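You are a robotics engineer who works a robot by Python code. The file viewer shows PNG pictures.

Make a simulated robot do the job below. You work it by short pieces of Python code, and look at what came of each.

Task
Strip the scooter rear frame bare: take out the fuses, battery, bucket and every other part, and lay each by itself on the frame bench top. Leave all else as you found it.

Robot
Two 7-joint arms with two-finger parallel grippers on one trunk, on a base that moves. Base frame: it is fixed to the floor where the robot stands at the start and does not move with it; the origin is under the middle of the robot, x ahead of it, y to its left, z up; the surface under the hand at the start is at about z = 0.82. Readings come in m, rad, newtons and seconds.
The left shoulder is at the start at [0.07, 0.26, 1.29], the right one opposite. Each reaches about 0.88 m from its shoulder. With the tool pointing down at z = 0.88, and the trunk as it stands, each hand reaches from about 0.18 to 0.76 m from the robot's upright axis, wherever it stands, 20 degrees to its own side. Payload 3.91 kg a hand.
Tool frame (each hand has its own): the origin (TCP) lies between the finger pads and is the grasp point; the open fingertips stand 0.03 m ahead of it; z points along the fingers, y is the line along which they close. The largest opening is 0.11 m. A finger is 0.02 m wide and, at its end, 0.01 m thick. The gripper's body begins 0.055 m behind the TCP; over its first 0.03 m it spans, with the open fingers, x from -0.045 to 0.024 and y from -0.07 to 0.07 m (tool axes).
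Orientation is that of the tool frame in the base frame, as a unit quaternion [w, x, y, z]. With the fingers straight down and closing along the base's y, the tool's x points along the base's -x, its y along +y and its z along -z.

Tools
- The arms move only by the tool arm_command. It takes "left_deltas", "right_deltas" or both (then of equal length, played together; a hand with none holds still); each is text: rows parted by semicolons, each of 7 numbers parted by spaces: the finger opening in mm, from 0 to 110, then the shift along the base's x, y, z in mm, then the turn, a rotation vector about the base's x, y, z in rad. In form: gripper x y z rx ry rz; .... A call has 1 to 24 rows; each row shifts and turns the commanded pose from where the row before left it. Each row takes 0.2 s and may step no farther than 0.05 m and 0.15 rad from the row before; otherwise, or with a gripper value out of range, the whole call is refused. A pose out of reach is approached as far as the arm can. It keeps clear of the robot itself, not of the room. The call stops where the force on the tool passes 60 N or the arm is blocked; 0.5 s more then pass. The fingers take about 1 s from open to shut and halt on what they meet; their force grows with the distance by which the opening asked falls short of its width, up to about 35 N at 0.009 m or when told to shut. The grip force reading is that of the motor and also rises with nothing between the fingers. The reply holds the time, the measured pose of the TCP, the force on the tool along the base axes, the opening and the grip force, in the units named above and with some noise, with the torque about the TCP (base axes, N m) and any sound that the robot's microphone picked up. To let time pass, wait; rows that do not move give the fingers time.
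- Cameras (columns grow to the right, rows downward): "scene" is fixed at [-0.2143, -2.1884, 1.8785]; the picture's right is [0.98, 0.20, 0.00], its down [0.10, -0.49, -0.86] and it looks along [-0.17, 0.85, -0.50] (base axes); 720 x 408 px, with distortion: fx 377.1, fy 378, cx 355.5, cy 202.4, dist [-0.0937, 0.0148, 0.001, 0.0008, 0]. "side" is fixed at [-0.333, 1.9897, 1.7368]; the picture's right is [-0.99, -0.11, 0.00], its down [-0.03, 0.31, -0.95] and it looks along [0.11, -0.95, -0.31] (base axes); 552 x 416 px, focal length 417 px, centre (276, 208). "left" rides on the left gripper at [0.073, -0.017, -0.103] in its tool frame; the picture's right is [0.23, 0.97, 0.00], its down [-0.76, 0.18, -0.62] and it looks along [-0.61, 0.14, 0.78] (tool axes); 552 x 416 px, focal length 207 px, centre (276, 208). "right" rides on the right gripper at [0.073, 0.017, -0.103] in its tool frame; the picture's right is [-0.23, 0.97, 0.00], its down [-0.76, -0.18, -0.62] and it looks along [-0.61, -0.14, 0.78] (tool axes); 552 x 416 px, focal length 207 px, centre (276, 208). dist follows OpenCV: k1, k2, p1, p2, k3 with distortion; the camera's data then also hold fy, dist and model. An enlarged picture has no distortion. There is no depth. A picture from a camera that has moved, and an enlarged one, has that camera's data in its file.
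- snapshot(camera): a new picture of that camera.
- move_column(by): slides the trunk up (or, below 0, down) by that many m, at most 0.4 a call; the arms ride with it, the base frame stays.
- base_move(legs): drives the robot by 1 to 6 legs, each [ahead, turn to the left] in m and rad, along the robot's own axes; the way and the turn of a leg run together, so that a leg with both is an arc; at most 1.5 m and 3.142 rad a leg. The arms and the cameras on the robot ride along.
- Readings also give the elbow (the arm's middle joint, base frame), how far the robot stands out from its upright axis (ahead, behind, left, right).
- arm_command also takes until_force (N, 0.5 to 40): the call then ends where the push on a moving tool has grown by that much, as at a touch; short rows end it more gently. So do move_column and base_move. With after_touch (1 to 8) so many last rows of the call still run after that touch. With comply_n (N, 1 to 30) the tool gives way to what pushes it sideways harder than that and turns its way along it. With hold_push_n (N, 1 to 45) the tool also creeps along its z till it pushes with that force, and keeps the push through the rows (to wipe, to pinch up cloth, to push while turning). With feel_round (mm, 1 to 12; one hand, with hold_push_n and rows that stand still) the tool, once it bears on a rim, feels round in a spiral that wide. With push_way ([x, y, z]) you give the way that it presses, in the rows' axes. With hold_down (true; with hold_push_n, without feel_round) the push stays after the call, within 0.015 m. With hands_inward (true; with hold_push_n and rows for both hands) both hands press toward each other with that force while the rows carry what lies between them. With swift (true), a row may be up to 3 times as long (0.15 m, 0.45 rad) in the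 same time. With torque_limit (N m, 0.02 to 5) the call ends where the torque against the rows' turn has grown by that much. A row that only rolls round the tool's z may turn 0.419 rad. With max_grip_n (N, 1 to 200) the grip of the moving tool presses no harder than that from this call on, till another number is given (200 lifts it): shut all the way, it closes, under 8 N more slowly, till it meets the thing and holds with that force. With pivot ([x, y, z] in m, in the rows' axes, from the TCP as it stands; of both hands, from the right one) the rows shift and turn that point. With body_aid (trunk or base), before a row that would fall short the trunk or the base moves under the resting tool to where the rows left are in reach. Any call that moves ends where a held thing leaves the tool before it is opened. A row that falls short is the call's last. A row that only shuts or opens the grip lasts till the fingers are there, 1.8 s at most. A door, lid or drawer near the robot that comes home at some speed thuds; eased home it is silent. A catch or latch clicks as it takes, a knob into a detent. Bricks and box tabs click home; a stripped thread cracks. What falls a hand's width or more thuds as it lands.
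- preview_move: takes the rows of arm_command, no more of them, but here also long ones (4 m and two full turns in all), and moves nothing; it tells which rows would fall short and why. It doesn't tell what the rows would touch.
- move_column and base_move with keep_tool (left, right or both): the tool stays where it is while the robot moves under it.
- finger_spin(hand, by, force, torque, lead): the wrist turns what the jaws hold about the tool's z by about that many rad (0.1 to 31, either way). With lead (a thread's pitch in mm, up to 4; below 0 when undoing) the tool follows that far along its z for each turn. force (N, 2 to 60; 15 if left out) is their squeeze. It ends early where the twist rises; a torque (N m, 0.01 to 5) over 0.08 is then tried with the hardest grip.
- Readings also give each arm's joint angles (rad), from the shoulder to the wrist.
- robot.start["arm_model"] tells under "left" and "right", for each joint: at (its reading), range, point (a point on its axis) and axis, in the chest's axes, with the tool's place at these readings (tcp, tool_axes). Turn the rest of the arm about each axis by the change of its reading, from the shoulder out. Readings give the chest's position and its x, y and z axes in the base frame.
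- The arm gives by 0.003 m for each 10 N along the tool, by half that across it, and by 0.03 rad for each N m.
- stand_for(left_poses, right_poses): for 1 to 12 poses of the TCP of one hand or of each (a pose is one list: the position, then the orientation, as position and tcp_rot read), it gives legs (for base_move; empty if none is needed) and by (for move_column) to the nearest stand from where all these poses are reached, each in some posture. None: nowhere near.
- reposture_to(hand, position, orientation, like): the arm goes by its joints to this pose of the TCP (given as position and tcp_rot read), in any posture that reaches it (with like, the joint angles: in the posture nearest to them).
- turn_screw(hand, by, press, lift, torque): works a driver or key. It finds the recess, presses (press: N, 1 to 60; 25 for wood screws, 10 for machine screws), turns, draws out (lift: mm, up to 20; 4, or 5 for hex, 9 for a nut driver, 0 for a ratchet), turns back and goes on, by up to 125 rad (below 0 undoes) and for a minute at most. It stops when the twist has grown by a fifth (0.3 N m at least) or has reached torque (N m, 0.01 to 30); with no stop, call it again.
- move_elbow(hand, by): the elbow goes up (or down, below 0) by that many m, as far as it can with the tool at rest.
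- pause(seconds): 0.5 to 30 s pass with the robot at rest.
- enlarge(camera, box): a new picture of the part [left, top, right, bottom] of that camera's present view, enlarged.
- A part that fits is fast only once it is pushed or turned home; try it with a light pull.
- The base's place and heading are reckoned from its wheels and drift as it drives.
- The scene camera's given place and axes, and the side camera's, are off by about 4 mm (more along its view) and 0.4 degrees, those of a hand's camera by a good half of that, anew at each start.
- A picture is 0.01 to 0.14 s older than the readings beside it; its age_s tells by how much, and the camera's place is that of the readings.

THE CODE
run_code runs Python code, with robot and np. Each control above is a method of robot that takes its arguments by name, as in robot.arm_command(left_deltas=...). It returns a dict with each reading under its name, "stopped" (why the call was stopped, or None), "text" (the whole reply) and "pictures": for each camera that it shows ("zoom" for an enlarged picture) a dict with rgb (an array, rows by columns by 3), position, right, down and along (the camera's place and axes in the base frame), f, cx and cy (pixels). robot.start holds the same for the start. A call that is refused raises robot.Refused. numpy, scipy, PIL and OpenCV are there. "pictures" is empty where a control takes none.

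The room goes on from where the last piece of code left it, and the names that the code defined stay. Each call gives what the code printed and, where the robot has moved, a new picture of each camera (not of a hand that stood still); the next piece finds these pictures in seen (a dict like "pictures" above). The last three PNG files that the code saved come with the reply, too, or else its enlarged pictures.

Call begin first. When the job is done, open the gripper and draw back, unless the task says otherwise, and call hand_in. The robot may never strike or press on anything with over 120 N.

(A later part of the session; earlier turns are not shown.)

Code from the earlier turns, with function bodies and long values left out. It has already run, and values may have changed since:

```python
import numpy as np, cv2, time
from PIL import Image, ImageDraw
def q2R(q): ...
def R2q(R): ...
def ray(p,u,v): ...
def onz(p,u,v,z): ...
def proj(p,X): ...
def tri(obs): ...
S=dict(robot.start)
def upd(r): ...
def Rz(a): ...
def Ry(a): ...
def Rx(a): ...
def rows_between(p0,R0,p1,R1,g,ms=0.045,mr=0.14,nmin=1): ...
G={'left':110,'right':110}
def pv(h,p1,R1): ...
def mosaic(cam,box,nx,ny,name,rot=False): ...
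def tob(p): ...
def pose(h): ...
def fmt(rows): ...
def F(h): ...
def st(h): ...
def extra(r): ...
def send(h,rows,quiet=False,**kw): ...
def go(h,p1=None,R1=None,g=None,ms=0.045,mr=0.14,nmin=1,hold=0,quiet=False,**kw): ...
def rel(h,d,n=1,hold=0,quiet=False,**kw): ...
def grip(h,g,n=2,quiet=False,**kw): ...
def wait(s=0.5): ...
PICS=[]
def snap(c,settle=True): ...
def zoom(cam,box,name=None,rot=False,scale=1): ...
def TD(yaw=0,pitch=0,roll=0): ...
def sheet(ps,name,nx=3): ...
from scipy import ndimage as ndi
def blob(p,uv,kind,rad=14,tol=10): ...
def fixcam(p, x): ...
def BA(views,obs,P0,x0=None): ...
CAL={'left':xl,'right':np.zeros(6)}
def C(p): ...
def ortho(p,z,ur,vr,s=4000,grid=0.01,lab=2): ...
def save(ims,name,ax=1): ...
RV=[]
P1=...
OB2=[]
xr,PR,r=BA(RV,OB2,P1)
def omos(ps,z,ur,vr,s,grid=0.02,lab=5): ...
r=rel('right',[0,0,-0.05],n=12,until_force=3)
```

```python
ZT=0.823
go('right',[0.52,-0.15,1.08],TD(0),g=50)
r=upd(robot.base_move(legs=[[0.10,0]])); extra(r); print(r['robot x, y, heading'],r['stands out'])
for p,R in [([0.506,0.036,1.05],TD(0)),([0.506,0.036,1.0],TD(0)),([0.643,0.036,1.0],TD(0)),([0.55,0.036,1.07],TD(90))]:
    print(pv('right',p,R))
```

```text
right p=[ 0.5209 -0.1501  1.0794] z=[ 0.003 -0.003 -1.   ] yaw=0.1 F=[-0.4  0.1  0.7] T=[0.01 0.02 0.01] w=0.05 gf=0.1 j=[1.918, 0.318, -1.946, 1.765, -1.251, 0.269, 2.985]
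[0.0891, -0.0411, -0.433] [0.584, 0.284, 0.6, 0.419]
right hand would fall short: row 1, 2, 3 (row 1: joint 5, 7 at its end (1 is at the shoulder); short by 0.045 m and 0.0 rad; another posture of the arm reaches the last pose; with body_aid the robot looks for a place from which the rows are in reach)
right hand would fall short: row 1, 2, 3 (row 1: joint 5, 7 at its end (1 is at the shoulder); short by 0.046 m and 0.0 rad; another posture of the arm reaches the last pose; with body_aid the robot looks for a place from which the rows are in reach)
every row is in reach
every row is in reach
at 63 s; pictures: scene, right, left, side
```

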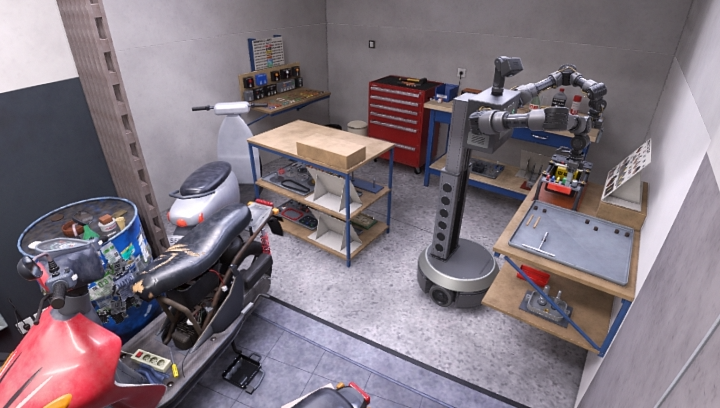

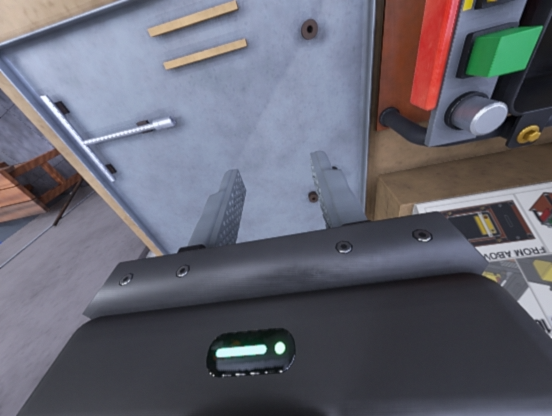

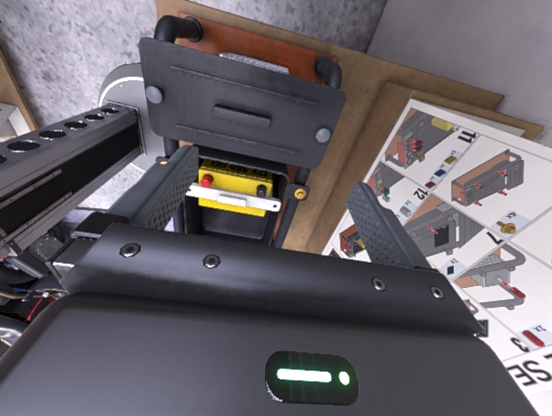

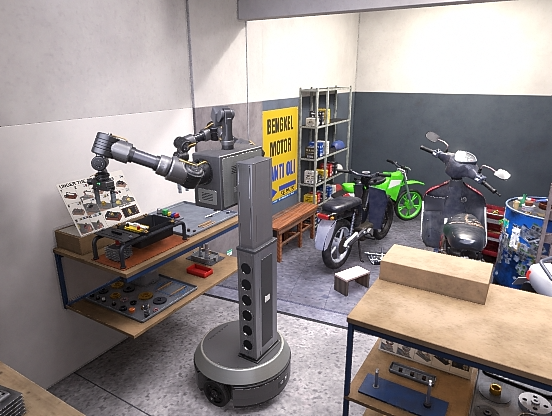

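```python
def zat(h,X,w=138,name=None):
    p=snap(h,settle=False); uv=proj(C(p),X); hh=w*416/552
    l=np.clip(uv[0]-w/2,0,552-w); t=np.clip(uv[1]-hh/2,0,416-hh)
    z=zoom(h,[l,t,l+w,t+hh],name); PICS.append(z); return z
def safe(h,p,R,**kw):
    t=pv(h,p,R)
    if 'every' not in t: raise Exception(t)
    return go(h,p,R,**kw)
G['right']=60
safe('right',[0.57,-0.03,1.05],TD(90)); wait(); a1=zat('right',[0.53,0.036,0.975],120); a2=zat('right',[0.62,0.036,0.975],120); A=snap('right',False)
safe('right',[0.575,0.036,1.06],TD(90)); wait(); a3=zat('right',[0.53,0.036,0.975],138); a4=zat('right',[0.62,0.036,0.975],138)
safe('right',[0.506,0.036,1.06],TD(180)); wait(); b1=zat('right',[0.53,0.036,0.975],138); Bp=snap('right',False)
sheet([a1,a2,a3,a4,b1,Bp],'s.png')
```

```text
right p=[ 0.5721 -0.0298  1.0479] z=[-0.001 -0.002 -1.   ] yaw=90.2 F=[ 0.2 -0.1 -0.5] T=[0.02 0.01 0.02] w=0.0599 gf=0.1 j=[1.927, 0.012, -2.012, 1.759, -1.079, 0.272, 1.719]
right p=[0.5761 0.0364 1.0613] z=[ 0.  0. -1.] yaw=89.9 F=[-0.1  0.3 -0.5] T=[ 0.01  0.03 -0.02] w=0.0599 gf=0.0 j=[1.937, -0.15, -1.988, 1.576, -1.094, 0.361, 1.724]
right p=[0.5059 0.0345 1.0597] z=[-0.     0.002 -1.   ] yaw=180.0 F=[ 0.2 -0.4  0.7] T=[-0.01  0.   -0.02] w=0.0599 gf=0.1 j=[2.091, -0.195, -2.086, 1.864, -0.841, 0.325, 0.461]
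at 73 s; pictures: scene, right, side, s.png
```

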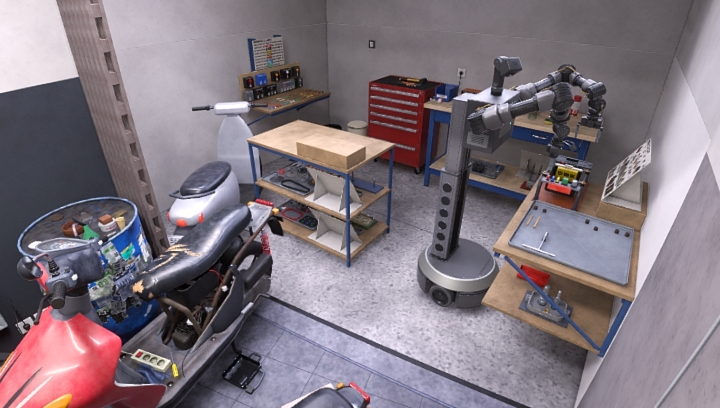

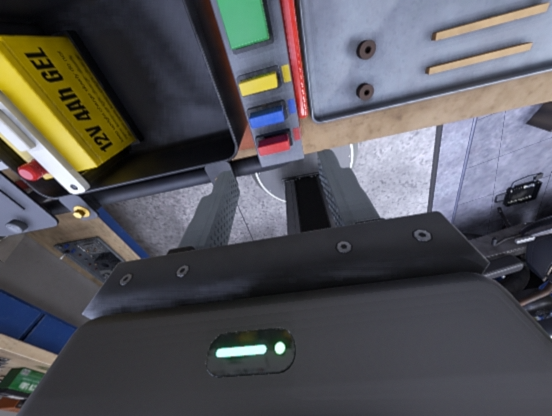

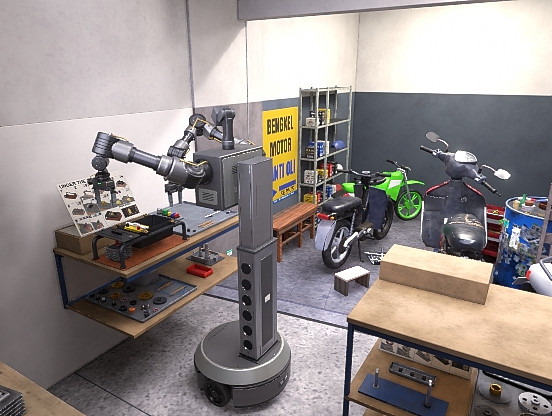

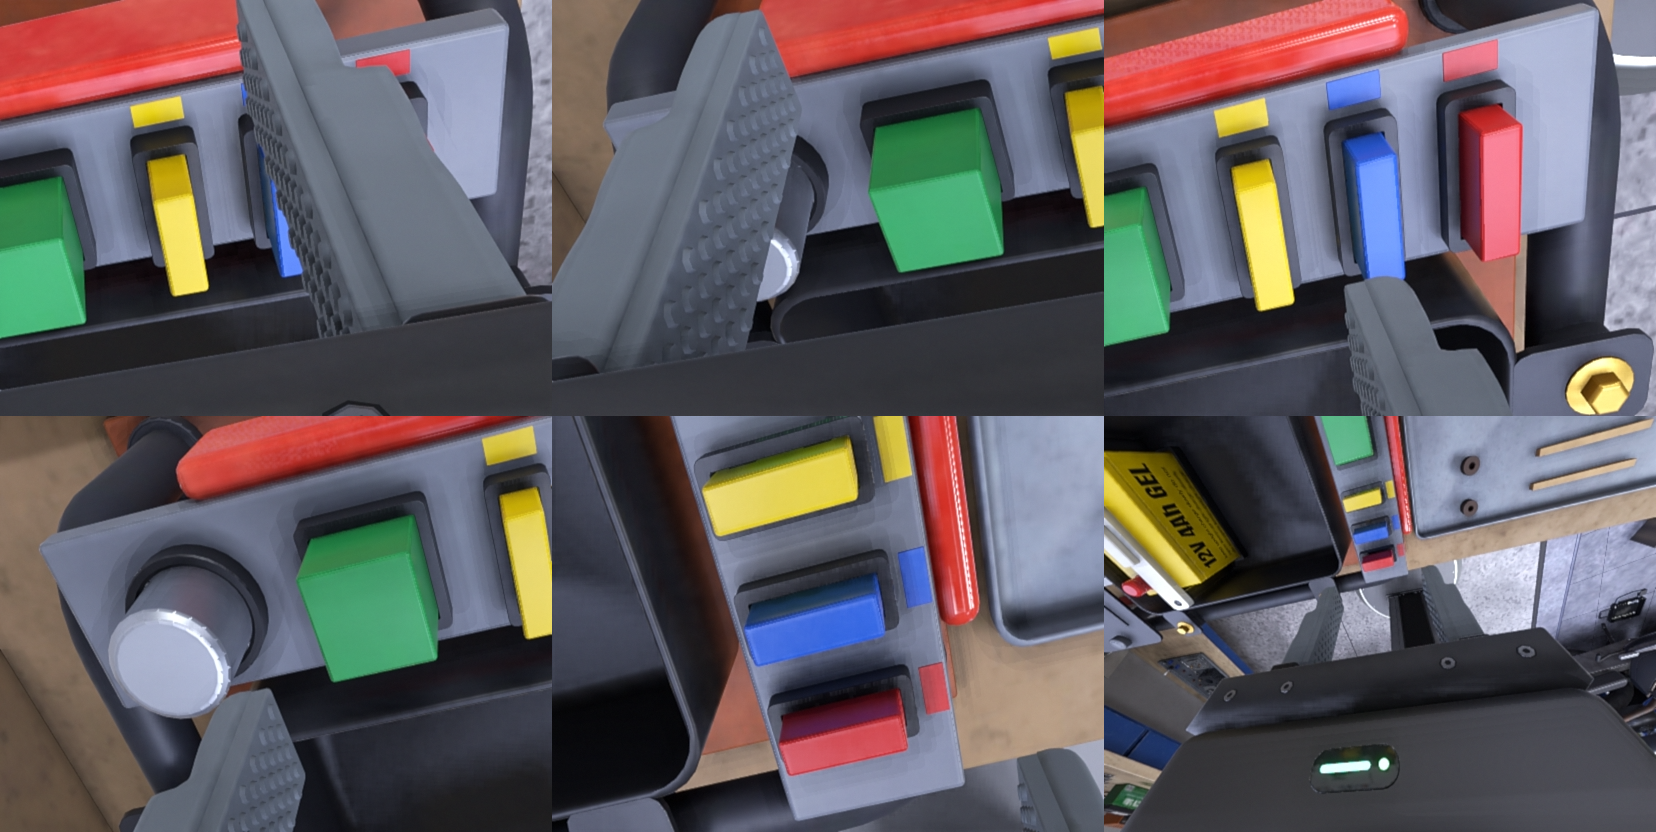

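```python
def T(*o):
    X,e=tri([(C(p),u,v) for p,u,v in o]); print(X,np.round(e,1)); return X
print('red');T((a3,378,136),(b1,352,301));T((a3,417,126),(b1,355,333));T((a3,417,253),(b1,236,359));T((a3,381,261),(b1,229,325))
print('yel');T((a3,136,187),(b1,301,36));T((a3,173,182),(b1,306,81));T((a3,190,303),(b1,164,119));T((a3,155,310),(b1,151,71))
print('panel');T((a3,480,219),(b1,244,403));T((a3,492,8),(b1,412,367))
print('socket');T((a3,410,84),(b1,366,316))
print('green');T((a4,301,162),(a2,316,191));T((a4,418,135),(a2,443,166));T((a4,437,244),(a2,451,253));T((a4,333,265),(a2,347,272))
for z in (0.985,0.99): print(onz(C(a4),167,247,z))
```

```text
red
[0.5081 0.0238 0.9801] [0.1 0.1]
[0.4991 0.0247 0.9769] [0.1 0.1]
[0.4979 0.0543 0.9744] [0.1 0.1]
[0.5071 0.0533 0.9764] [0.4 0.4]
yel
[0.5596 0.0234 0.9768] [0.2 0.2]
[0.5517 0.0243 0.9762] [0.2 0.2]
[0.552  0.0537 0.9762] [0.1 0.1]
[0.5607 0.0533 0.9767] [0.1 0.1]
panel
[0.4741 0.0605 0.9498] [0. 0.]
[0.4741 0.012  0.9491] [0.3 0.3]
socket
[0.4942 0.0217 0.9563] [0.2 0.2]
green
[0.605  0.022  0.9898] [1. 1.]
[0.5776 0.0226 0.9885] [2.3 2.3]
[0.5804 0.0482 0.9888] [1.6 1.6]
[0.6052 0.0467 0.9909] [1.5 1.5]
[0.6454 0.0358 0.985 ]
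[0.6431 0.0338 0.99  ]
at 73 s; pictures: none, as the robot has not moved
```

```python
def approach(h,p,R,g,dz=0.035,f=6):
    p=np.array(p,float)
    safe(h,p+[0,0,dz],R,g=g,quiet=True); wait(0.5)
    go(h,p+[0,0,dz*0.8],R,quiet=True,hold=1)
    r=go(h,p,R,ms=0.008,until_force=f)
    return r
def close(h,**kw):
    G[h]=0; r=send(h,[[0,0,0,0,0,0,0]],quiet=True,**kw); r=send(h,[[0,0,0,0,0,0,0]]*2); return r
def pull(h,dz,step=0.003,f=30,n=4):
    tot=0
    while tot<dz-1e-6:
        d=min(step*n,dz-tot)
        r=send(h,[[G[h],0,0,d/n*1000,0,0,0]]*n,until_force=f); tot+=d
        if r['stopped']: break
    return r
approach('right',[0.503,0.039,0.991],TD(180),46)
z=zat('right',[0.503,0.039,0.97],138,'z1.png')
close('right')
pull('right',0.024)
z=zat('right',[0.503,0.039,0.98],138,'z2.png')
```

```text
right p=[0.5035 0.038  0.9907] z=[-0.     0.002 -1.   ] yaw=179.9 F=[ 0.2 -0.9  0.1] T=[-0.01  0.    0.01] w=0.0458 gf=0.0 j=[1.902, -0.229, -2.121, 1.808, -0.892, 0.178, 0.424]
right p=[0.5029 0.0368 0.9908] z=[ 0.006 -0.007 -1.   ] yaw=179.9 F=[ 0.9 -2.5  0.2] T=[-0.09 -0.21  0.01] w=0.0356 gf=35.1 j=[1.904, -0.237, -2.122, 1.808, -0.899, 0.178, 0.428]
  >> stopped in row 4 (right hand): the force on the tool changed by as much as was asked; the commanded pose now lies on the row's line, as far along as the tool got
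STOPPED stopped in row 4 (right hand): the force on the tool changed by as much as was asked; the commanded pose now lies on the row's line, as far along as the tool got
right p=[0.5029 0.0367 0.9908] z=[ 0.003 -0.005 -1.   ] yaw=179.9 F=[ 1.4 -2.6  0. ] T=[0.22 0.17 0.13] w=0.0356 gf=35.5 j=[1.901, -0.234, -2.119, 1.81, -0.904, 0.175, 0.428]
at 79 s; pictures: scene, right, side, z1.png, z2.png
```

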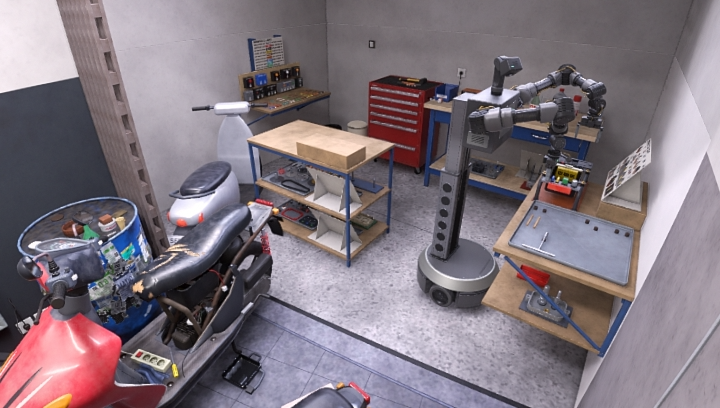

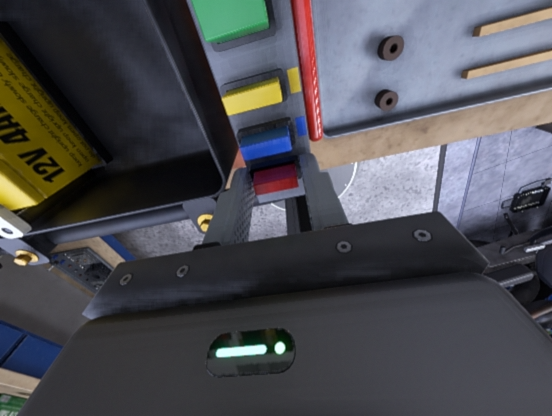

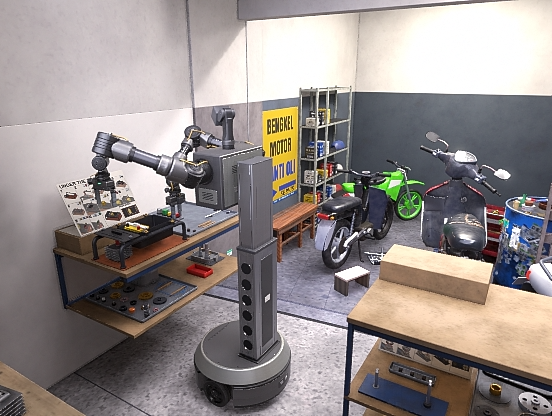

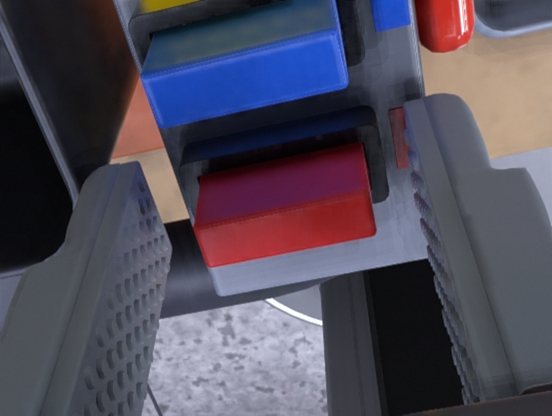

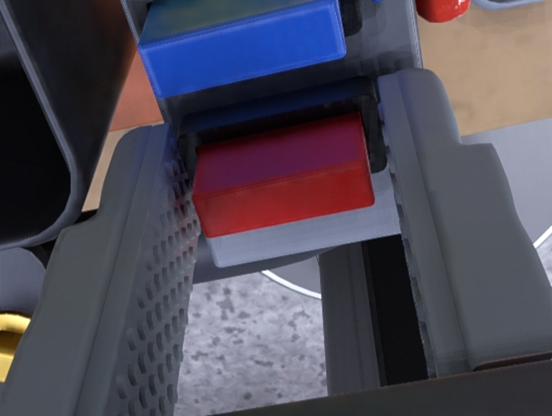

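```python
grip('right',46,3)
go('right',[0.503,0.0375,0.997],TD(180),hold=2)
close('right')
z=zat('right',[0.503,0.039,0.97],138,'z1.png')
```

```text
right p=[0.5033 0.0389 0.9917] z=[ 0.002 -0.002 -1.   ] yaw=179.9 F=[ 0.6 -0.4 -0.2] T=[-0.    0.01  0.01] w=0.0466 gf=0.1 j=[1.901, -0.229, -2.117, 1.806, -0.901, 0.178, 0.421]
right p=[0.5023 0.0367 0.9955] z=[ 0.002 -0.002 -1.   ] yaw=179.9 F=[-0.2  0.2  0.9] T=[0.01 0.   0.03] w=0.0466 gf=0.0 j=[1.913, -0.222, -2.108, 1.819, -0.904, 0.183, 0.426]
right p=[0.5021 0.0371 0.9954] z=[ 0.002 -0.002 -1.   ] yaw=-179.9 F=[-0.1  0.8  1.2] T=[0.09 0.01 0.05] w=0.0279 gf=34.8 j=[1.911, -0.222, -2.108, 1.819, -0.904, 0.182, 0.426]
at 83 s; pictures: scene, right, side, z1.png
```

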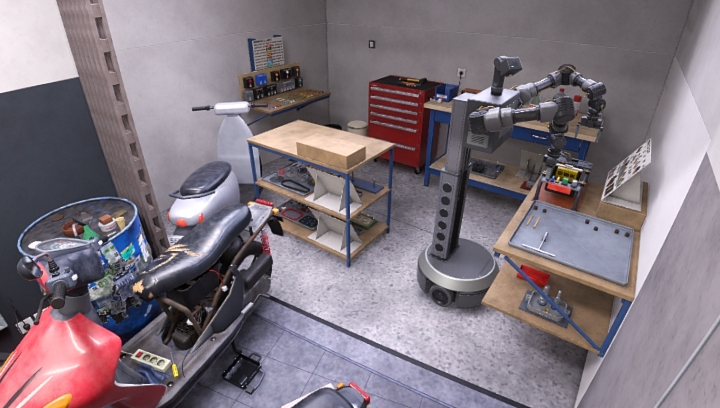

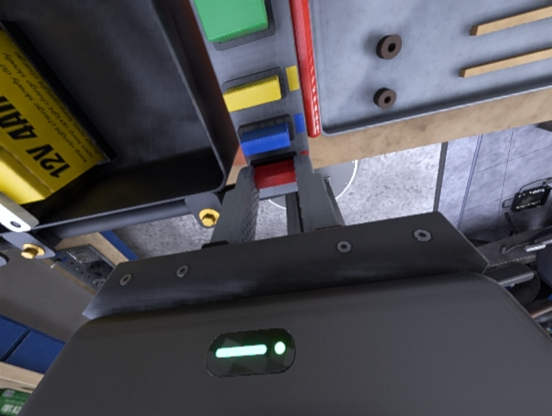

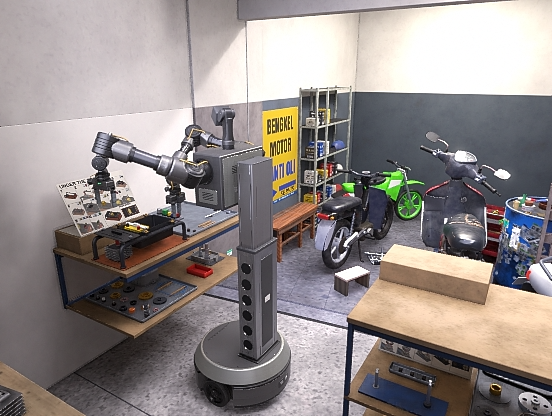

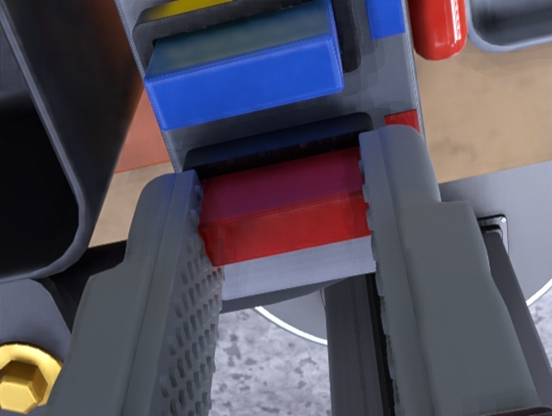

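```python
pull('right',0.024,f=25)
z=zat('right',[0.503,0.039,0.98],138,'z2.png')
```

```text
right p=[0.5031 0.0354 1.0084] z=[ 0.002 -0.002 -1.   ] yaw=179.9 F=[-0.7 -0.4  0.2] T=[-0.01  0.   -0.04] w=0.0279 gf=34.8 j=[1.936, -0.213, -2.089, 1.829, -0.915, 0.202, 0.431]
right p=[0.503  0.0374 1.0203] z=[ 0.    -0.002 -1.   ] yaw=179.9 F=[ 0.3 -0.2  0.2] T=[ 0.    0.   -0.02] w=0.0279 gf=35.3 j=[1.957, -0.208, -2.07, 1.834, -0.923, 0.225, 0.435]
at 85 s; pictures: scene, right, side, z2.png
```

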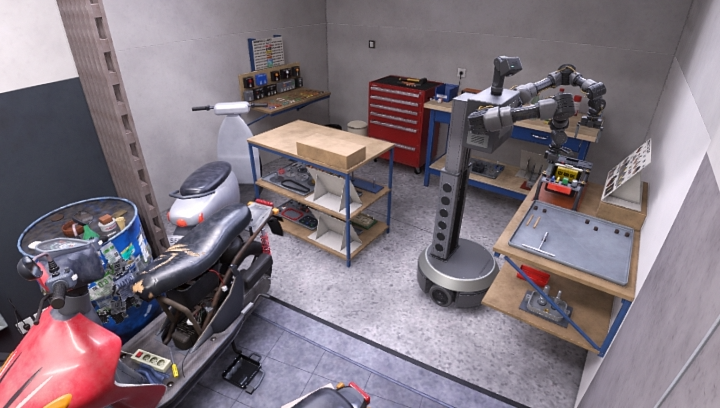

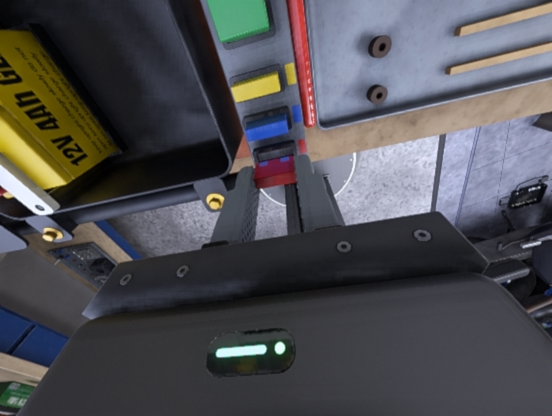

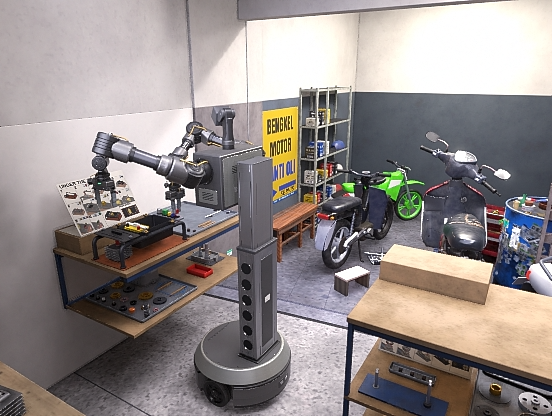

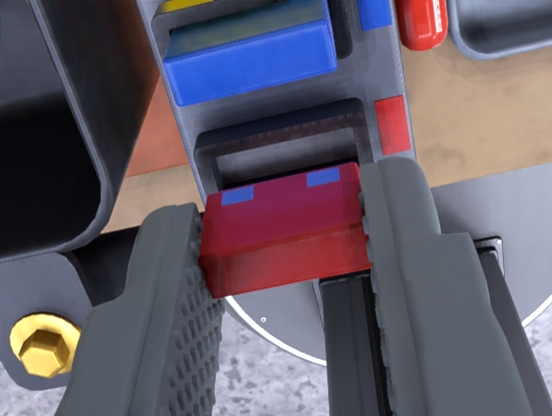

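```python
def carry(h,uv,R,zsafe,zpre):
    p,R0=pose(h)
    if p[2]<zsafe-0.002: go(h,[p[0],p[1],zsafe],R0,quiet=True)
    safe(h,[uv[0],uv[1],zsafe],R,quiet=True)
    safe(h,[uv[0],uv[1],zpre],R,hold=1)
def setdown(h,dz=0.03,f=2.5,g=None,up=0.05):
    n=int(round(dz/0.002))
    r=send(h,[[G[h],0,0,-dz/n*1000,0,0,0]]*n,until_force=f)
    if not r['stopped']:
        print('NO TOUCH'); return False
    if g is None: g=min(110,S[h+'_width']*1000+14)
    grip(h,g,3,quiet=True); wait(0.5)
    rel(h,[0,0,up],n=3)
    return True
carry('right',(0.585,-0.20),TD(180),1.05,0.885)
setdown('right')
```

```text
right p=[ 0.5835 -0.2033  0.8838] z=[ 0.  0. -1.] yaw=-179.9 F=[-0.6  0.4 -0.6] T=[ 0.    0.   -0.01] w=0.0279 gf=35.0 j=[1.593, 0.386, -2.175, 1.751, -0.981, -0.079, -0.251]
  >> stopped in row 13 (right hand): the force on the tool changed by as much as was asked; the commanded pose now lies on the row's line, as far along as the tool got
STOPPED stopped in row 13 (right hand): the force on the tool changed by as much as was asked; the commanded pose now lies on the row's line, as far along as the tool got
right p=[ 0.5858 -0.2009  0.8624] z=[ 0.  0. -1.] yaw=-179.9 F=[-0.1  0.3 -0.3] T=[-0.02  0.01 -0.02] w=0.0279 gf=34.8 j=[1.55, 0.372, -2.182, 1.703, -0.96, -0.098, -0.276]
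right p=[ 0.583  -0.1977  0.9142] z=[ 0.002 -0.002 -1.   ] yaw=-179.9 F=[ 0.7 -0.9 -0.7] T=[-0.01 -0.   -0.03] w=0.0418 gf=0.1 j=[1.644, 0.396, -2.135, 1.805, -1.033, -0.054, -0.211]
at 96 s; pictures: scene, right, side
```

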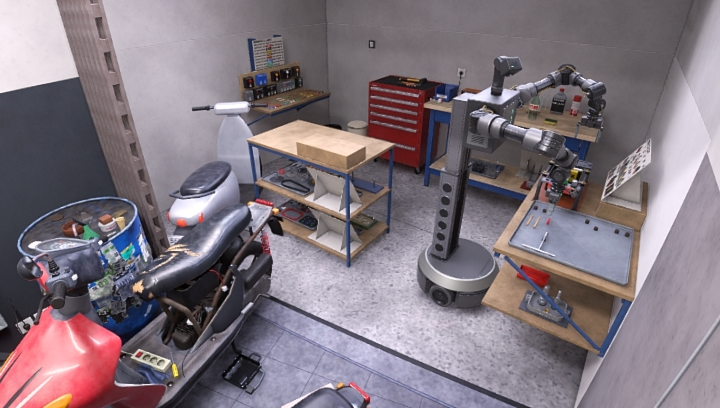

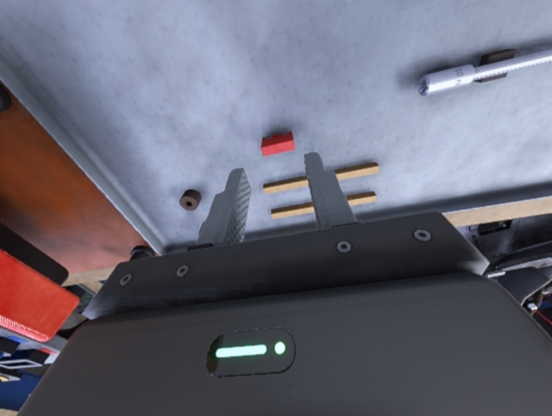

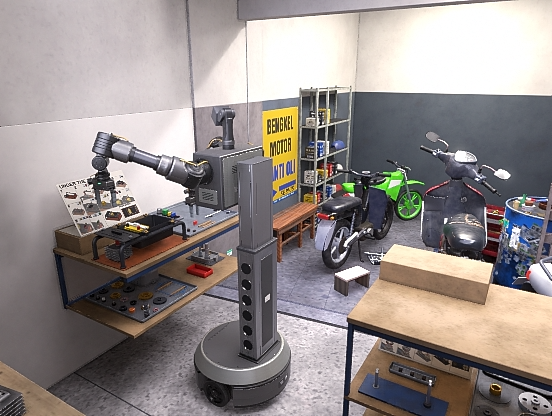

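```python
def approach(h,p,R,g,dz=0.035,f=6):
    p=np.array(p,float)
    safe(h,p+[0,0,dz],R,g=g,quiet=True); wait(1.0)
    r=go(h,p,R,ms=0.006,until_force=f,quiet=True)
    if r['stopped']: print(st(h)); raise Exception('touched on approach')
    wait(0.7)
    e=p-pose(h)[0]
    if np.linalg.norm(e)>0.001: go(h,p,R,quiet=True,hold=1); wait(0.5)
    print('at',st(h))
def setdown(h,dz=0.03,f=2.5,g=None,up=0.05):
    n=int(round(dz/0.002))
    r=send(h,[[G[h],0,0,-dz/n*1000,0,0,0]]*n,until_force=f)
    if not r['stopped']: raise Exception('NO TOUCH')
    if g is None: g=min(110,S[h+'_width']*1000+14)
    grip(h,g,3,quiet=True); wait(0.5)
    rel(h,[0,0,up],n=3)
    return True
def take(h,p,R,g,wr,lift=0.024,f=25,zsafe=1.05,dz=0.035):
    p0,R0=pose(h)
    if p0[2]<zsafe-0.002: go(h,[p0[0],p0[1],zsafe],R0,quiet=True)
    safe(h,[p[0],p[1],max(zsafe,p[2]+dz)],R,g=g,quiet=True)
    approach(h,p,R,g,dz=dz); close(h)
    w=S[h+'_width']*1000
    if not wr[0]<=w<=wr[1]: raise Exception('width %.1f'%w)
    r=pull(h,lift,f=f)
    if r['stopped']: raise Exception('pull stopped')
    w=S[h+'_width']*1000
    if not wr[0]<=w<=wr[1]: raise Exception('lost, width %.1f'%w)
ims=[]
for u,tv in ((0.5295,-0.145),(0.556,-0.09)):
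    take('right',[u,0.0375,0.9955],TD(180),46,(26,31))
    ims.append(zat('right',pose('right')[0]-[0,0,0.03],160))
    carry('right',(0.585,tv),TD(180),1.05,0.88)
    setdown('right')
sheet(ims,'s.png',2)
```

```text
at right p=[0.5294 0.0381 0.9962] z=[ 0.     0.008 -1.   ] yaw=-179.9 F=[-0.3  0.7  0.4] T=[-0.03 -0.01  0.01] w=0.0459 gf=0.0 j=[1.768, -0.148, -1.953, 1.698, -1.131, 0.138, 0.258]
right p=[0.5296 0.0363 0.9947] z=[ 0.001  0.004 -1.   ] yaw=179.9 F=[ 0.4 -4.7  0.9] T=[0.11 0.   0.03] w=0.031 gf=34.6 j=[1.768, -0.148, -1.955, 1.698, -1.134, 0.14, 0.258]
  >> stopped in row 4 (right hand): the force on the tool changed by as much as was asked; the commanded pose now lies on the row's line, as far along as the tool got
STOPPED stopped in row 4 (right hand): the force on the tool changed by as much as was asked; the commanded pose now lies on the row's line, as far along as the tool got
right p=[0.5307 0.0375 0.9953] z=[-0.001  0.004 -1.   ] yaw=179.9 F=[0.1 1.3 0.5] T=[0.01 0.03 0.01] w=0.0279 gf=35.5 j=[1.768, -0.15, -1.95, 1.702, -1.138, 0.14, 0.26]
Traceback (most recent call last):
  File "code24", line 32, in <module>
    take('right',[u,0.0375,0.9955],TD(180),46,(26,31))
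    ~~~~^^^^^^^^^^^^^^^^^^^^^^^^^^^^^^^^^^^^^^^^^^^^^^
  File "code24", line 27, in take
    if r['stopped']: raise Exception('pull stopped')
                     ^^^^^^^^^^^^^^^^^^^^^^^^^^^^^^^
Exception: pull stopped
at 111 s; pictures: scene, right, side
```

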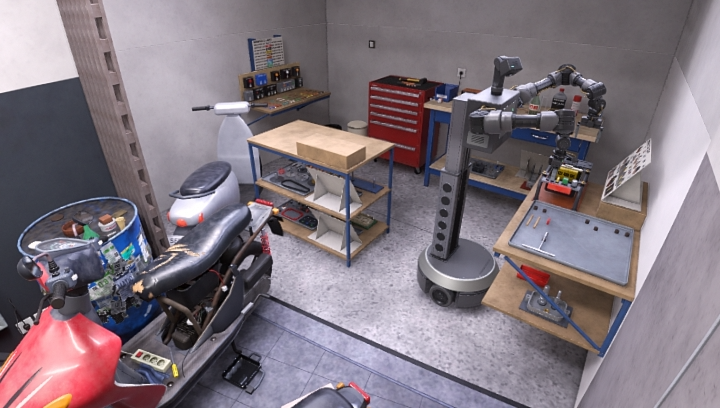

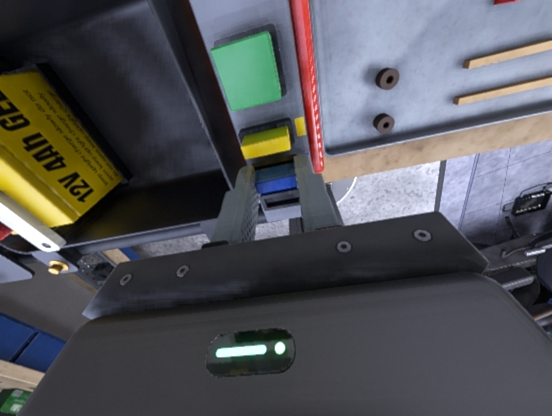

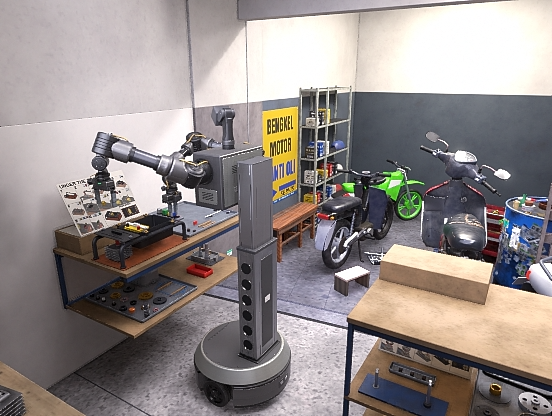

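```python
grip('right',42,3); wait(0.5)
go('right',[0.5295,0.0375,0.9985],TD(180),hold=2); wait(0.5)
close('right')
z=zat('right',[0.53,0.039,0.97],138,'z1.png')
for i in range(6):
    r=send('right',[[0,0,0,1.5,0,0,0],[0,0,0,0,0,0,0]])
    if abs(F('right')[2])>28: break
z=zat('right',[0.53,0.039,0.97],138,'z2.png')
```

```text
right p=[0.5304 0.0376 0.9952] z=[ 0.003  0.005 -1.   ] yaw=179.9 F=[0.1 0.4 0.5] T=[ 0.02 -0.    0.02] w=0.0419 gf=0.1 j=[1.768, -0.15, -1.95, 1.698, -1.138, 0.138, 0.26]
right p=[0.5287 0.0383 0.9991] z=[-0.004 -0.001 -1.   ] yaw=180.0 F=[ 0.4 -0.1 -0.1] T=[-0.01 -0.02 -0.02] w=0.0419 gf=0.1 j=[1.775, -0.154, -1.944, 1.695, -1.145, 0.154, 0.26]
right p=[0.5294 0.0377 0.9979] z=[-0.004 -0.001 -1.   ] yaw=180.0 F=[ 0.2 -0.5  0.8] T=[ 0.03 -0.01 -0.02] w=0.0278 gf=35.3 j=[1.773, -0.152, -1.944, 1.693, -1.145, 0.155, 0.257]
right p=[0.5299 0.0374 1.0002] z=[-0.004 -0.001 -1.   ] yaw=179.8 F=[ 1.1  0.6 -0.4] T=[-0.02 -0.07 -0.04] w=0.0278 gf=35.7 j=[1.777, -0.15, -1.941, 1.698, -1.147, 0.155, 0.26]
right p=[0.5293 0.0377 1.0031] z=[-0.003 -0.003 -1.   ] yaw=180.0 F=[0.4 0.6 0. ] T=[-0.03 -0.03  0.01] w=0.0278 gf=34.3 j=[1.78, -0.15, -1.939, 1.696, -1.148, 0.161, 0.258]
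right p=[0.5311 0.0383 1.0032] z=[-0.003 -0.003 -1.   ] yaw=180.0 F=[ 0.1 -0.3 -0.4] T=[-0.04 -0.02 -0.02] w=0.0278 gf=34.9 j=[1.782, -0.15, -1.939, 1.696, -1.15, 0.162, 0.258]
right p=[0.5307 0.0371 1.0048] z=[-0.003 -0.003 -1.   ] yaw=180.0 F=[-0.3 -0.7 -0.3] T=[-0.02 -0.01 -0.02] w=0.0278 gf=35.1 j=[1.785, -0.15, -1.936, 1.696, -1.152, 0.166, 0.26]
right p=[0.53   0.0378 1.0068] z=[-0.004 -0.001 -1.   ] yaw=180.0 F=[ 0.4 -0.   0.7] T=[0.   0.04 0.  ] w=0.0278 gf=34.8 j=[1.787, -0.148, -1.932, 1.7, -1.154, 0.168, 0.262]
right p=[0.5292 0.0378 1.0093] z=[-0.004 -0.001 -1.   ] yaw=180.0 F=[-0.  -0.4 -0.4] T=[-0.04 -0.02 -0.04] w=0.0278 gf=34.9 j=[1.791, -0.148, -1.929, 1.703, -1.155, 0.169, 0.264]
at 118 s; pictures: scene, right, side, z1.png, z2.png
```

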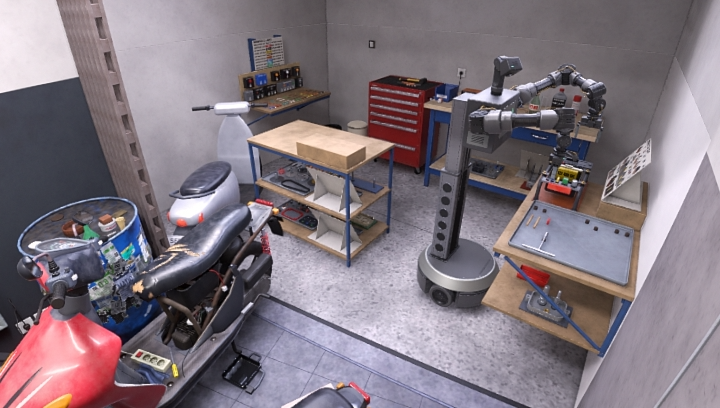

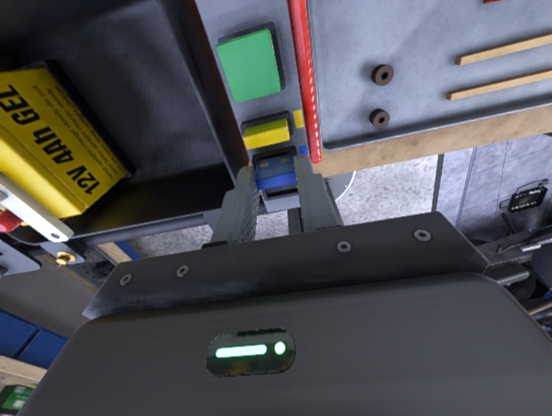

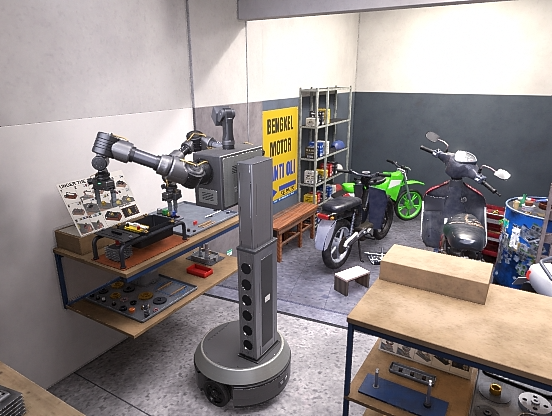

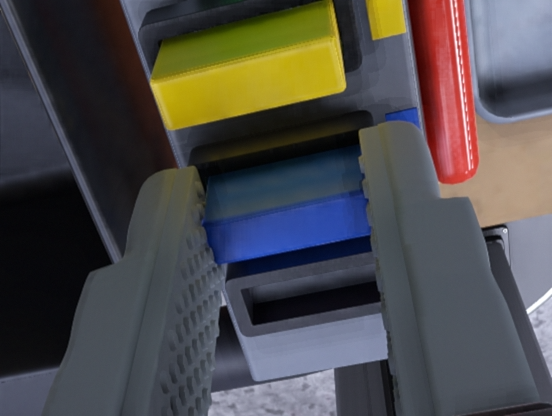

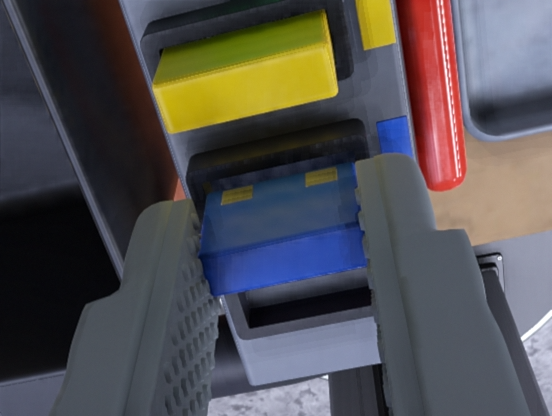

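```python
pull('right',0.012)
carry('right',(0.585,-0.145),TD(180),1.05,0.88); setdown('right')
take('right',[0.556,0.0375,0.9985],TD(180),44,(26,30))
zat('right',pose('right')[0]-[0,0,0.03],160,'z1.png')
carry('right',(0.585,-0.09),TD(180),1.05,0.88); setdown('right')
```

```text
right p=[0.5295 0.0383 1.0192] z=[-0.003 -0.003 -1.   ] yaw=180.0 F=[-0.6  0.7  0.4] T=[-0.02  0.01  0.  ] w=0.0278 gf=35.3 j=[1.81, -0.145, -1.913, 1.71, -1.166, 0.187, 0.269]
right p=[ 0.5857 -0.1467  0.8784] z=[ 0.003  0.007 -1.   ] yaw=179.9 F=[ 0.9 -0.9 -0.6] T=[0.   0.   0.02] w=0.0278 gf=35.2 j=[1.564, 0.257, -2.138, 1.688, -0.998, -0.073, -0.171]
  >> stopped in row 9 (right hand): the force on the tool changed by as much as was asked; the commanded pose now lies on the row's line, as far along as the tool got
STOPPED stopped in row 9 (right hand): the force on the tool changed by as much as was asked; the commanded pose now lies on the row's line, as far along as the tool got
right p=[ 0.585  -0.146   0.8659] z=[ 0.003  0.007 -1.   ] yaw=179.9 F=[ 0.4 -0.4  0.5] T=[-0.03  0.02  0.  ] w=0.0278 gf=34.6 j=[1.536, 0.251, -2.145, 1.665, -0.986, -0.087, -0.187]
right p=[ 0.5843 -0.1463  0.9162] z=[ 0.003  0.007 -1.   ] yaw=179.9 F=[ 0.6 -1.5 -0.2] T=[-0.02  0.   -0.03] w=0.0416 gf=0.1 j=[1.628, 0.279, -2.096, 1.761, -1.054, -0.042, -0.126]
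at right p=[0.5561 0.0374 0.9974] z=[ 0.    -0.002 -1.   ] yaw=179.8 F=[ 0.1 -0.4  0.4] T=[ 0.03 -0.01 -0.03] w=0.0437 gf=0.1 j=[1.763, -0.152, -1.951, 1.593, -1.159, 0.182, 0.164]
right p=[0.5558 0.0375 0.9982] z=[ 0.008  0.002 -1.   ] yaw=179.7 F=[ 1.  -1.1  0.8] T=[-0.01  0.    0.02] w=0.0277 gf=34.5 j=[1.765, -0.148, -1.95, 1.6, -1.157, 0.173, 0.169]
right p=[0.5558 0.0368 1.0105] z=[ 0.008  0.002 -1.   ] yaw=179.7 F=[-0.   0.8 -0.2] T=[0.01 0.04 0.  ] w=0.0277 gf=35.0 j=[1.785, -0.141, -1.932, 1.614, -1.169, 0.19, 0.176]
right p=[0.5559 0.0366 1.0227] z=[ 0.008  0.002 -1.   ] yaw=179.7 F=[ 1.  -0.1  0. ] T=[-0.01  0.    0.02] w=0.0277 gf=35.2 j=[1.806, -0.138, -1.915, 1.621, -1.182, 0.209, 0.18]
right p=[ 0.584  -0.0886  0.8815] z=[ 0.  0. -1.] yaw=-179.7 F=[ 0.2 -0.2  0.6] T=[ 0.    0.01 -0.01] w=0.0277 gf=35.3 j=[1.539, 0.115, -2.114, 1.597, -1.025, -0.045, -0.113]
  >> stopped in row 10 (right hand): the force on the tool changed by as much as was asked; the commanded pose now lies on the row's line, as far along as the tool got
STOPPED stopped in row 10 (right hand): the force on the tool changed by as much as was asked; the commanded pose now lies on the row's line, as far along as the tool got
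right p=[ 0.5855 -0.0894  0.8637] z=[-0.002  0.002 -1.   ] yaw=-179.7 F=[ 0.9 -1.1 -0.1] T=[-0.01 -0.02  0.03] w=0.0277 gf=35.2 j=[1.506, 0.106, -2.126, 1.559, -1.009, -0.056, -0.136]
right p=[ 0.5871 -0.0895  0.9127] z=[ 0.  0. -1.] yaw=179.8 F=[-0.2  0.7 -0.3] T=[ 0.    0.   -0.01] w=0.0418 gf=0.0 j=[1.613, 0.138, -2.061, 1.667, -1.084, -0.005, -0.065]
at 149 s; pictures: scene, right, side, z1.png
```

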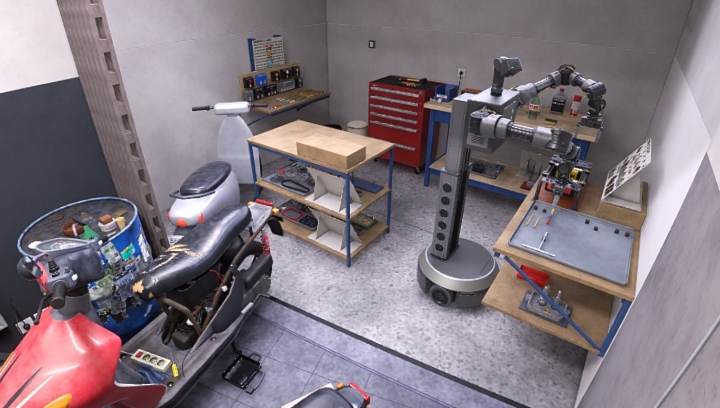

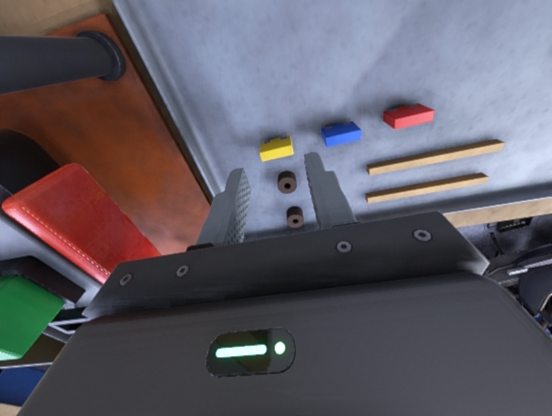

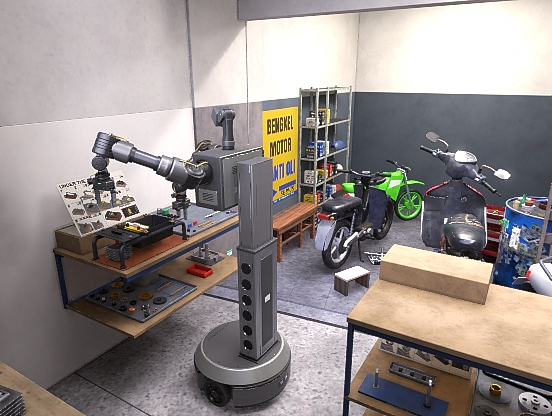

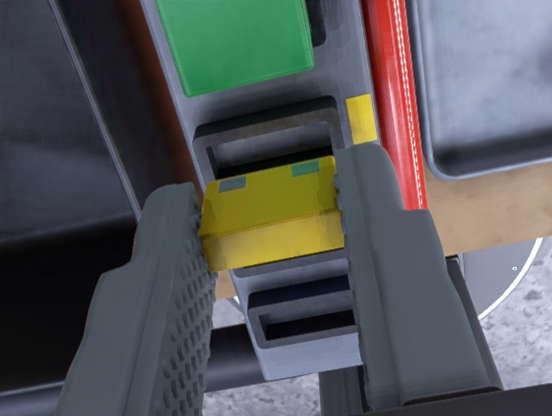

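```python
take('right',[0.593,0.037,1.001],TD(180),44,(21,30),zsafe=1.06)
i1=zat('right',pose('right')[0]-[0,0,0.03],200)
carry('right',(0.64,-0.145),TD(180),1.06,0.888); setdown('right')
rel('right',[0,0,0.14],quiet=True)
safe('right',[0.643,0.037,1.06],TD(180),g=46); wait(1)
i2=zat('right',[0.643,0.037,0.98],160)
sheet([i1,i2],'s.png',2)
save(ortho(i2,0.99,(0.61,0.68),(0.0,0.07),8000),'o1.png')
```

```text
at right p=[0.5926 0.0378 1.0005] z=[ 0.001 -0.006 -1.   ] yaw=-179.7 F=[ 0.3  0.7 -0.2] T=[ 0.02 -0.02  0.  ] w=0.0441 gf=0.1 j=[1.745, -0.166, -1.969, 1.435, -1.175, 0.225, 0.021]
right p=[0.5929 0.0376 1.0012] z=[ 0.002 -0.01  -1.   ] yaw=-179.8 F=[-0.1 -2.   0.3] T=[-0.07  0.    0.  ] w=0.0246 gf=35.1 j=[1.747, -0.166, -1.969, 1.436, -1.178, 0.225, 0.023]
right p=[0.5935 0.0382 1.0126] z=[ 0.003 -0.005 -1.   ] yaw=-179.7 F=[-0.2 -0.1  0.2] T=[-0.02  0.   -0.01] w=0.0246 gf=35.1 j=[1.766, -0.162, -1.953, 1.442, -1.189, 0.241, 0.024]
right p=[0.5928 0.0363 1.0251] z=[ 0.001 -0.006 -1.   ] yaw=-179.7 F=[-0.5  0.9  0.5] T=[-0.   -0.01  0.  ] w=0.0246 gf=35.5 j=[1.785, -0.157, -1.939, 1.45, -1.201, 0.257, 0.026]
right p=[ 0.64   -0.1412  0.8898] z=[ 0.002  0.009 -1.   ] yaw=-179.6 F=[ 0.1  0.4 -0.9] T=[-0.01  0.04  0.01] w=0.0246 gf=34.9 j=[1.552, 0.206, -2.115, 1.445, -1.014, 0.047, -0.333]
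  >> stopped in row 13 (right hand): the force on the tool changed by as much as was asked; the commanded pose now lies on the row's line, as far along as the tool got
STOPPED stopped in row 13 (right hand): the force on the tool changed by as much as was asked; the commanded pose now lies on the row's line, as far along as the tool got
right p=[ 0.6401 -0.1422  0.8688] z=[ 0.     0.008 -1.   ] yaw=-179.6 F=[-1.   0.3 -0.9] T=[-0.01  0.02  0.01] w=0.0246 gf=34.9 j=[1.51, 0.197, -2.129, 1.405, -0.991, 0.033, -0.358]
right p=[ 0.6383 -0.1445  0.918 ] z=[ 0.     0.008 -1.   ] yaw=-179.6 F=[ 0.4  0.1 -0.3] T=[-0.01  0.02  0.01] w=0.0386 gf=0.1 j=[1.616, 0.237, -2.075, 1.522, -1.07, 0.068, -0.3]
right p=[0.6416 0.0366 1.0598] z=[-0.004 -0.001 -1.   ] yaw=179.8 F=[-0.3  0.2  0.3] T=[ 0.    0.   -0.01] w=0.0458 gf=0.0 j=[1.861, -0.199, -1.993, 1.234, -1.206, 0.426, -0.133]
at 174 s; pictures: scene, right, side, s.png, o1.png
```

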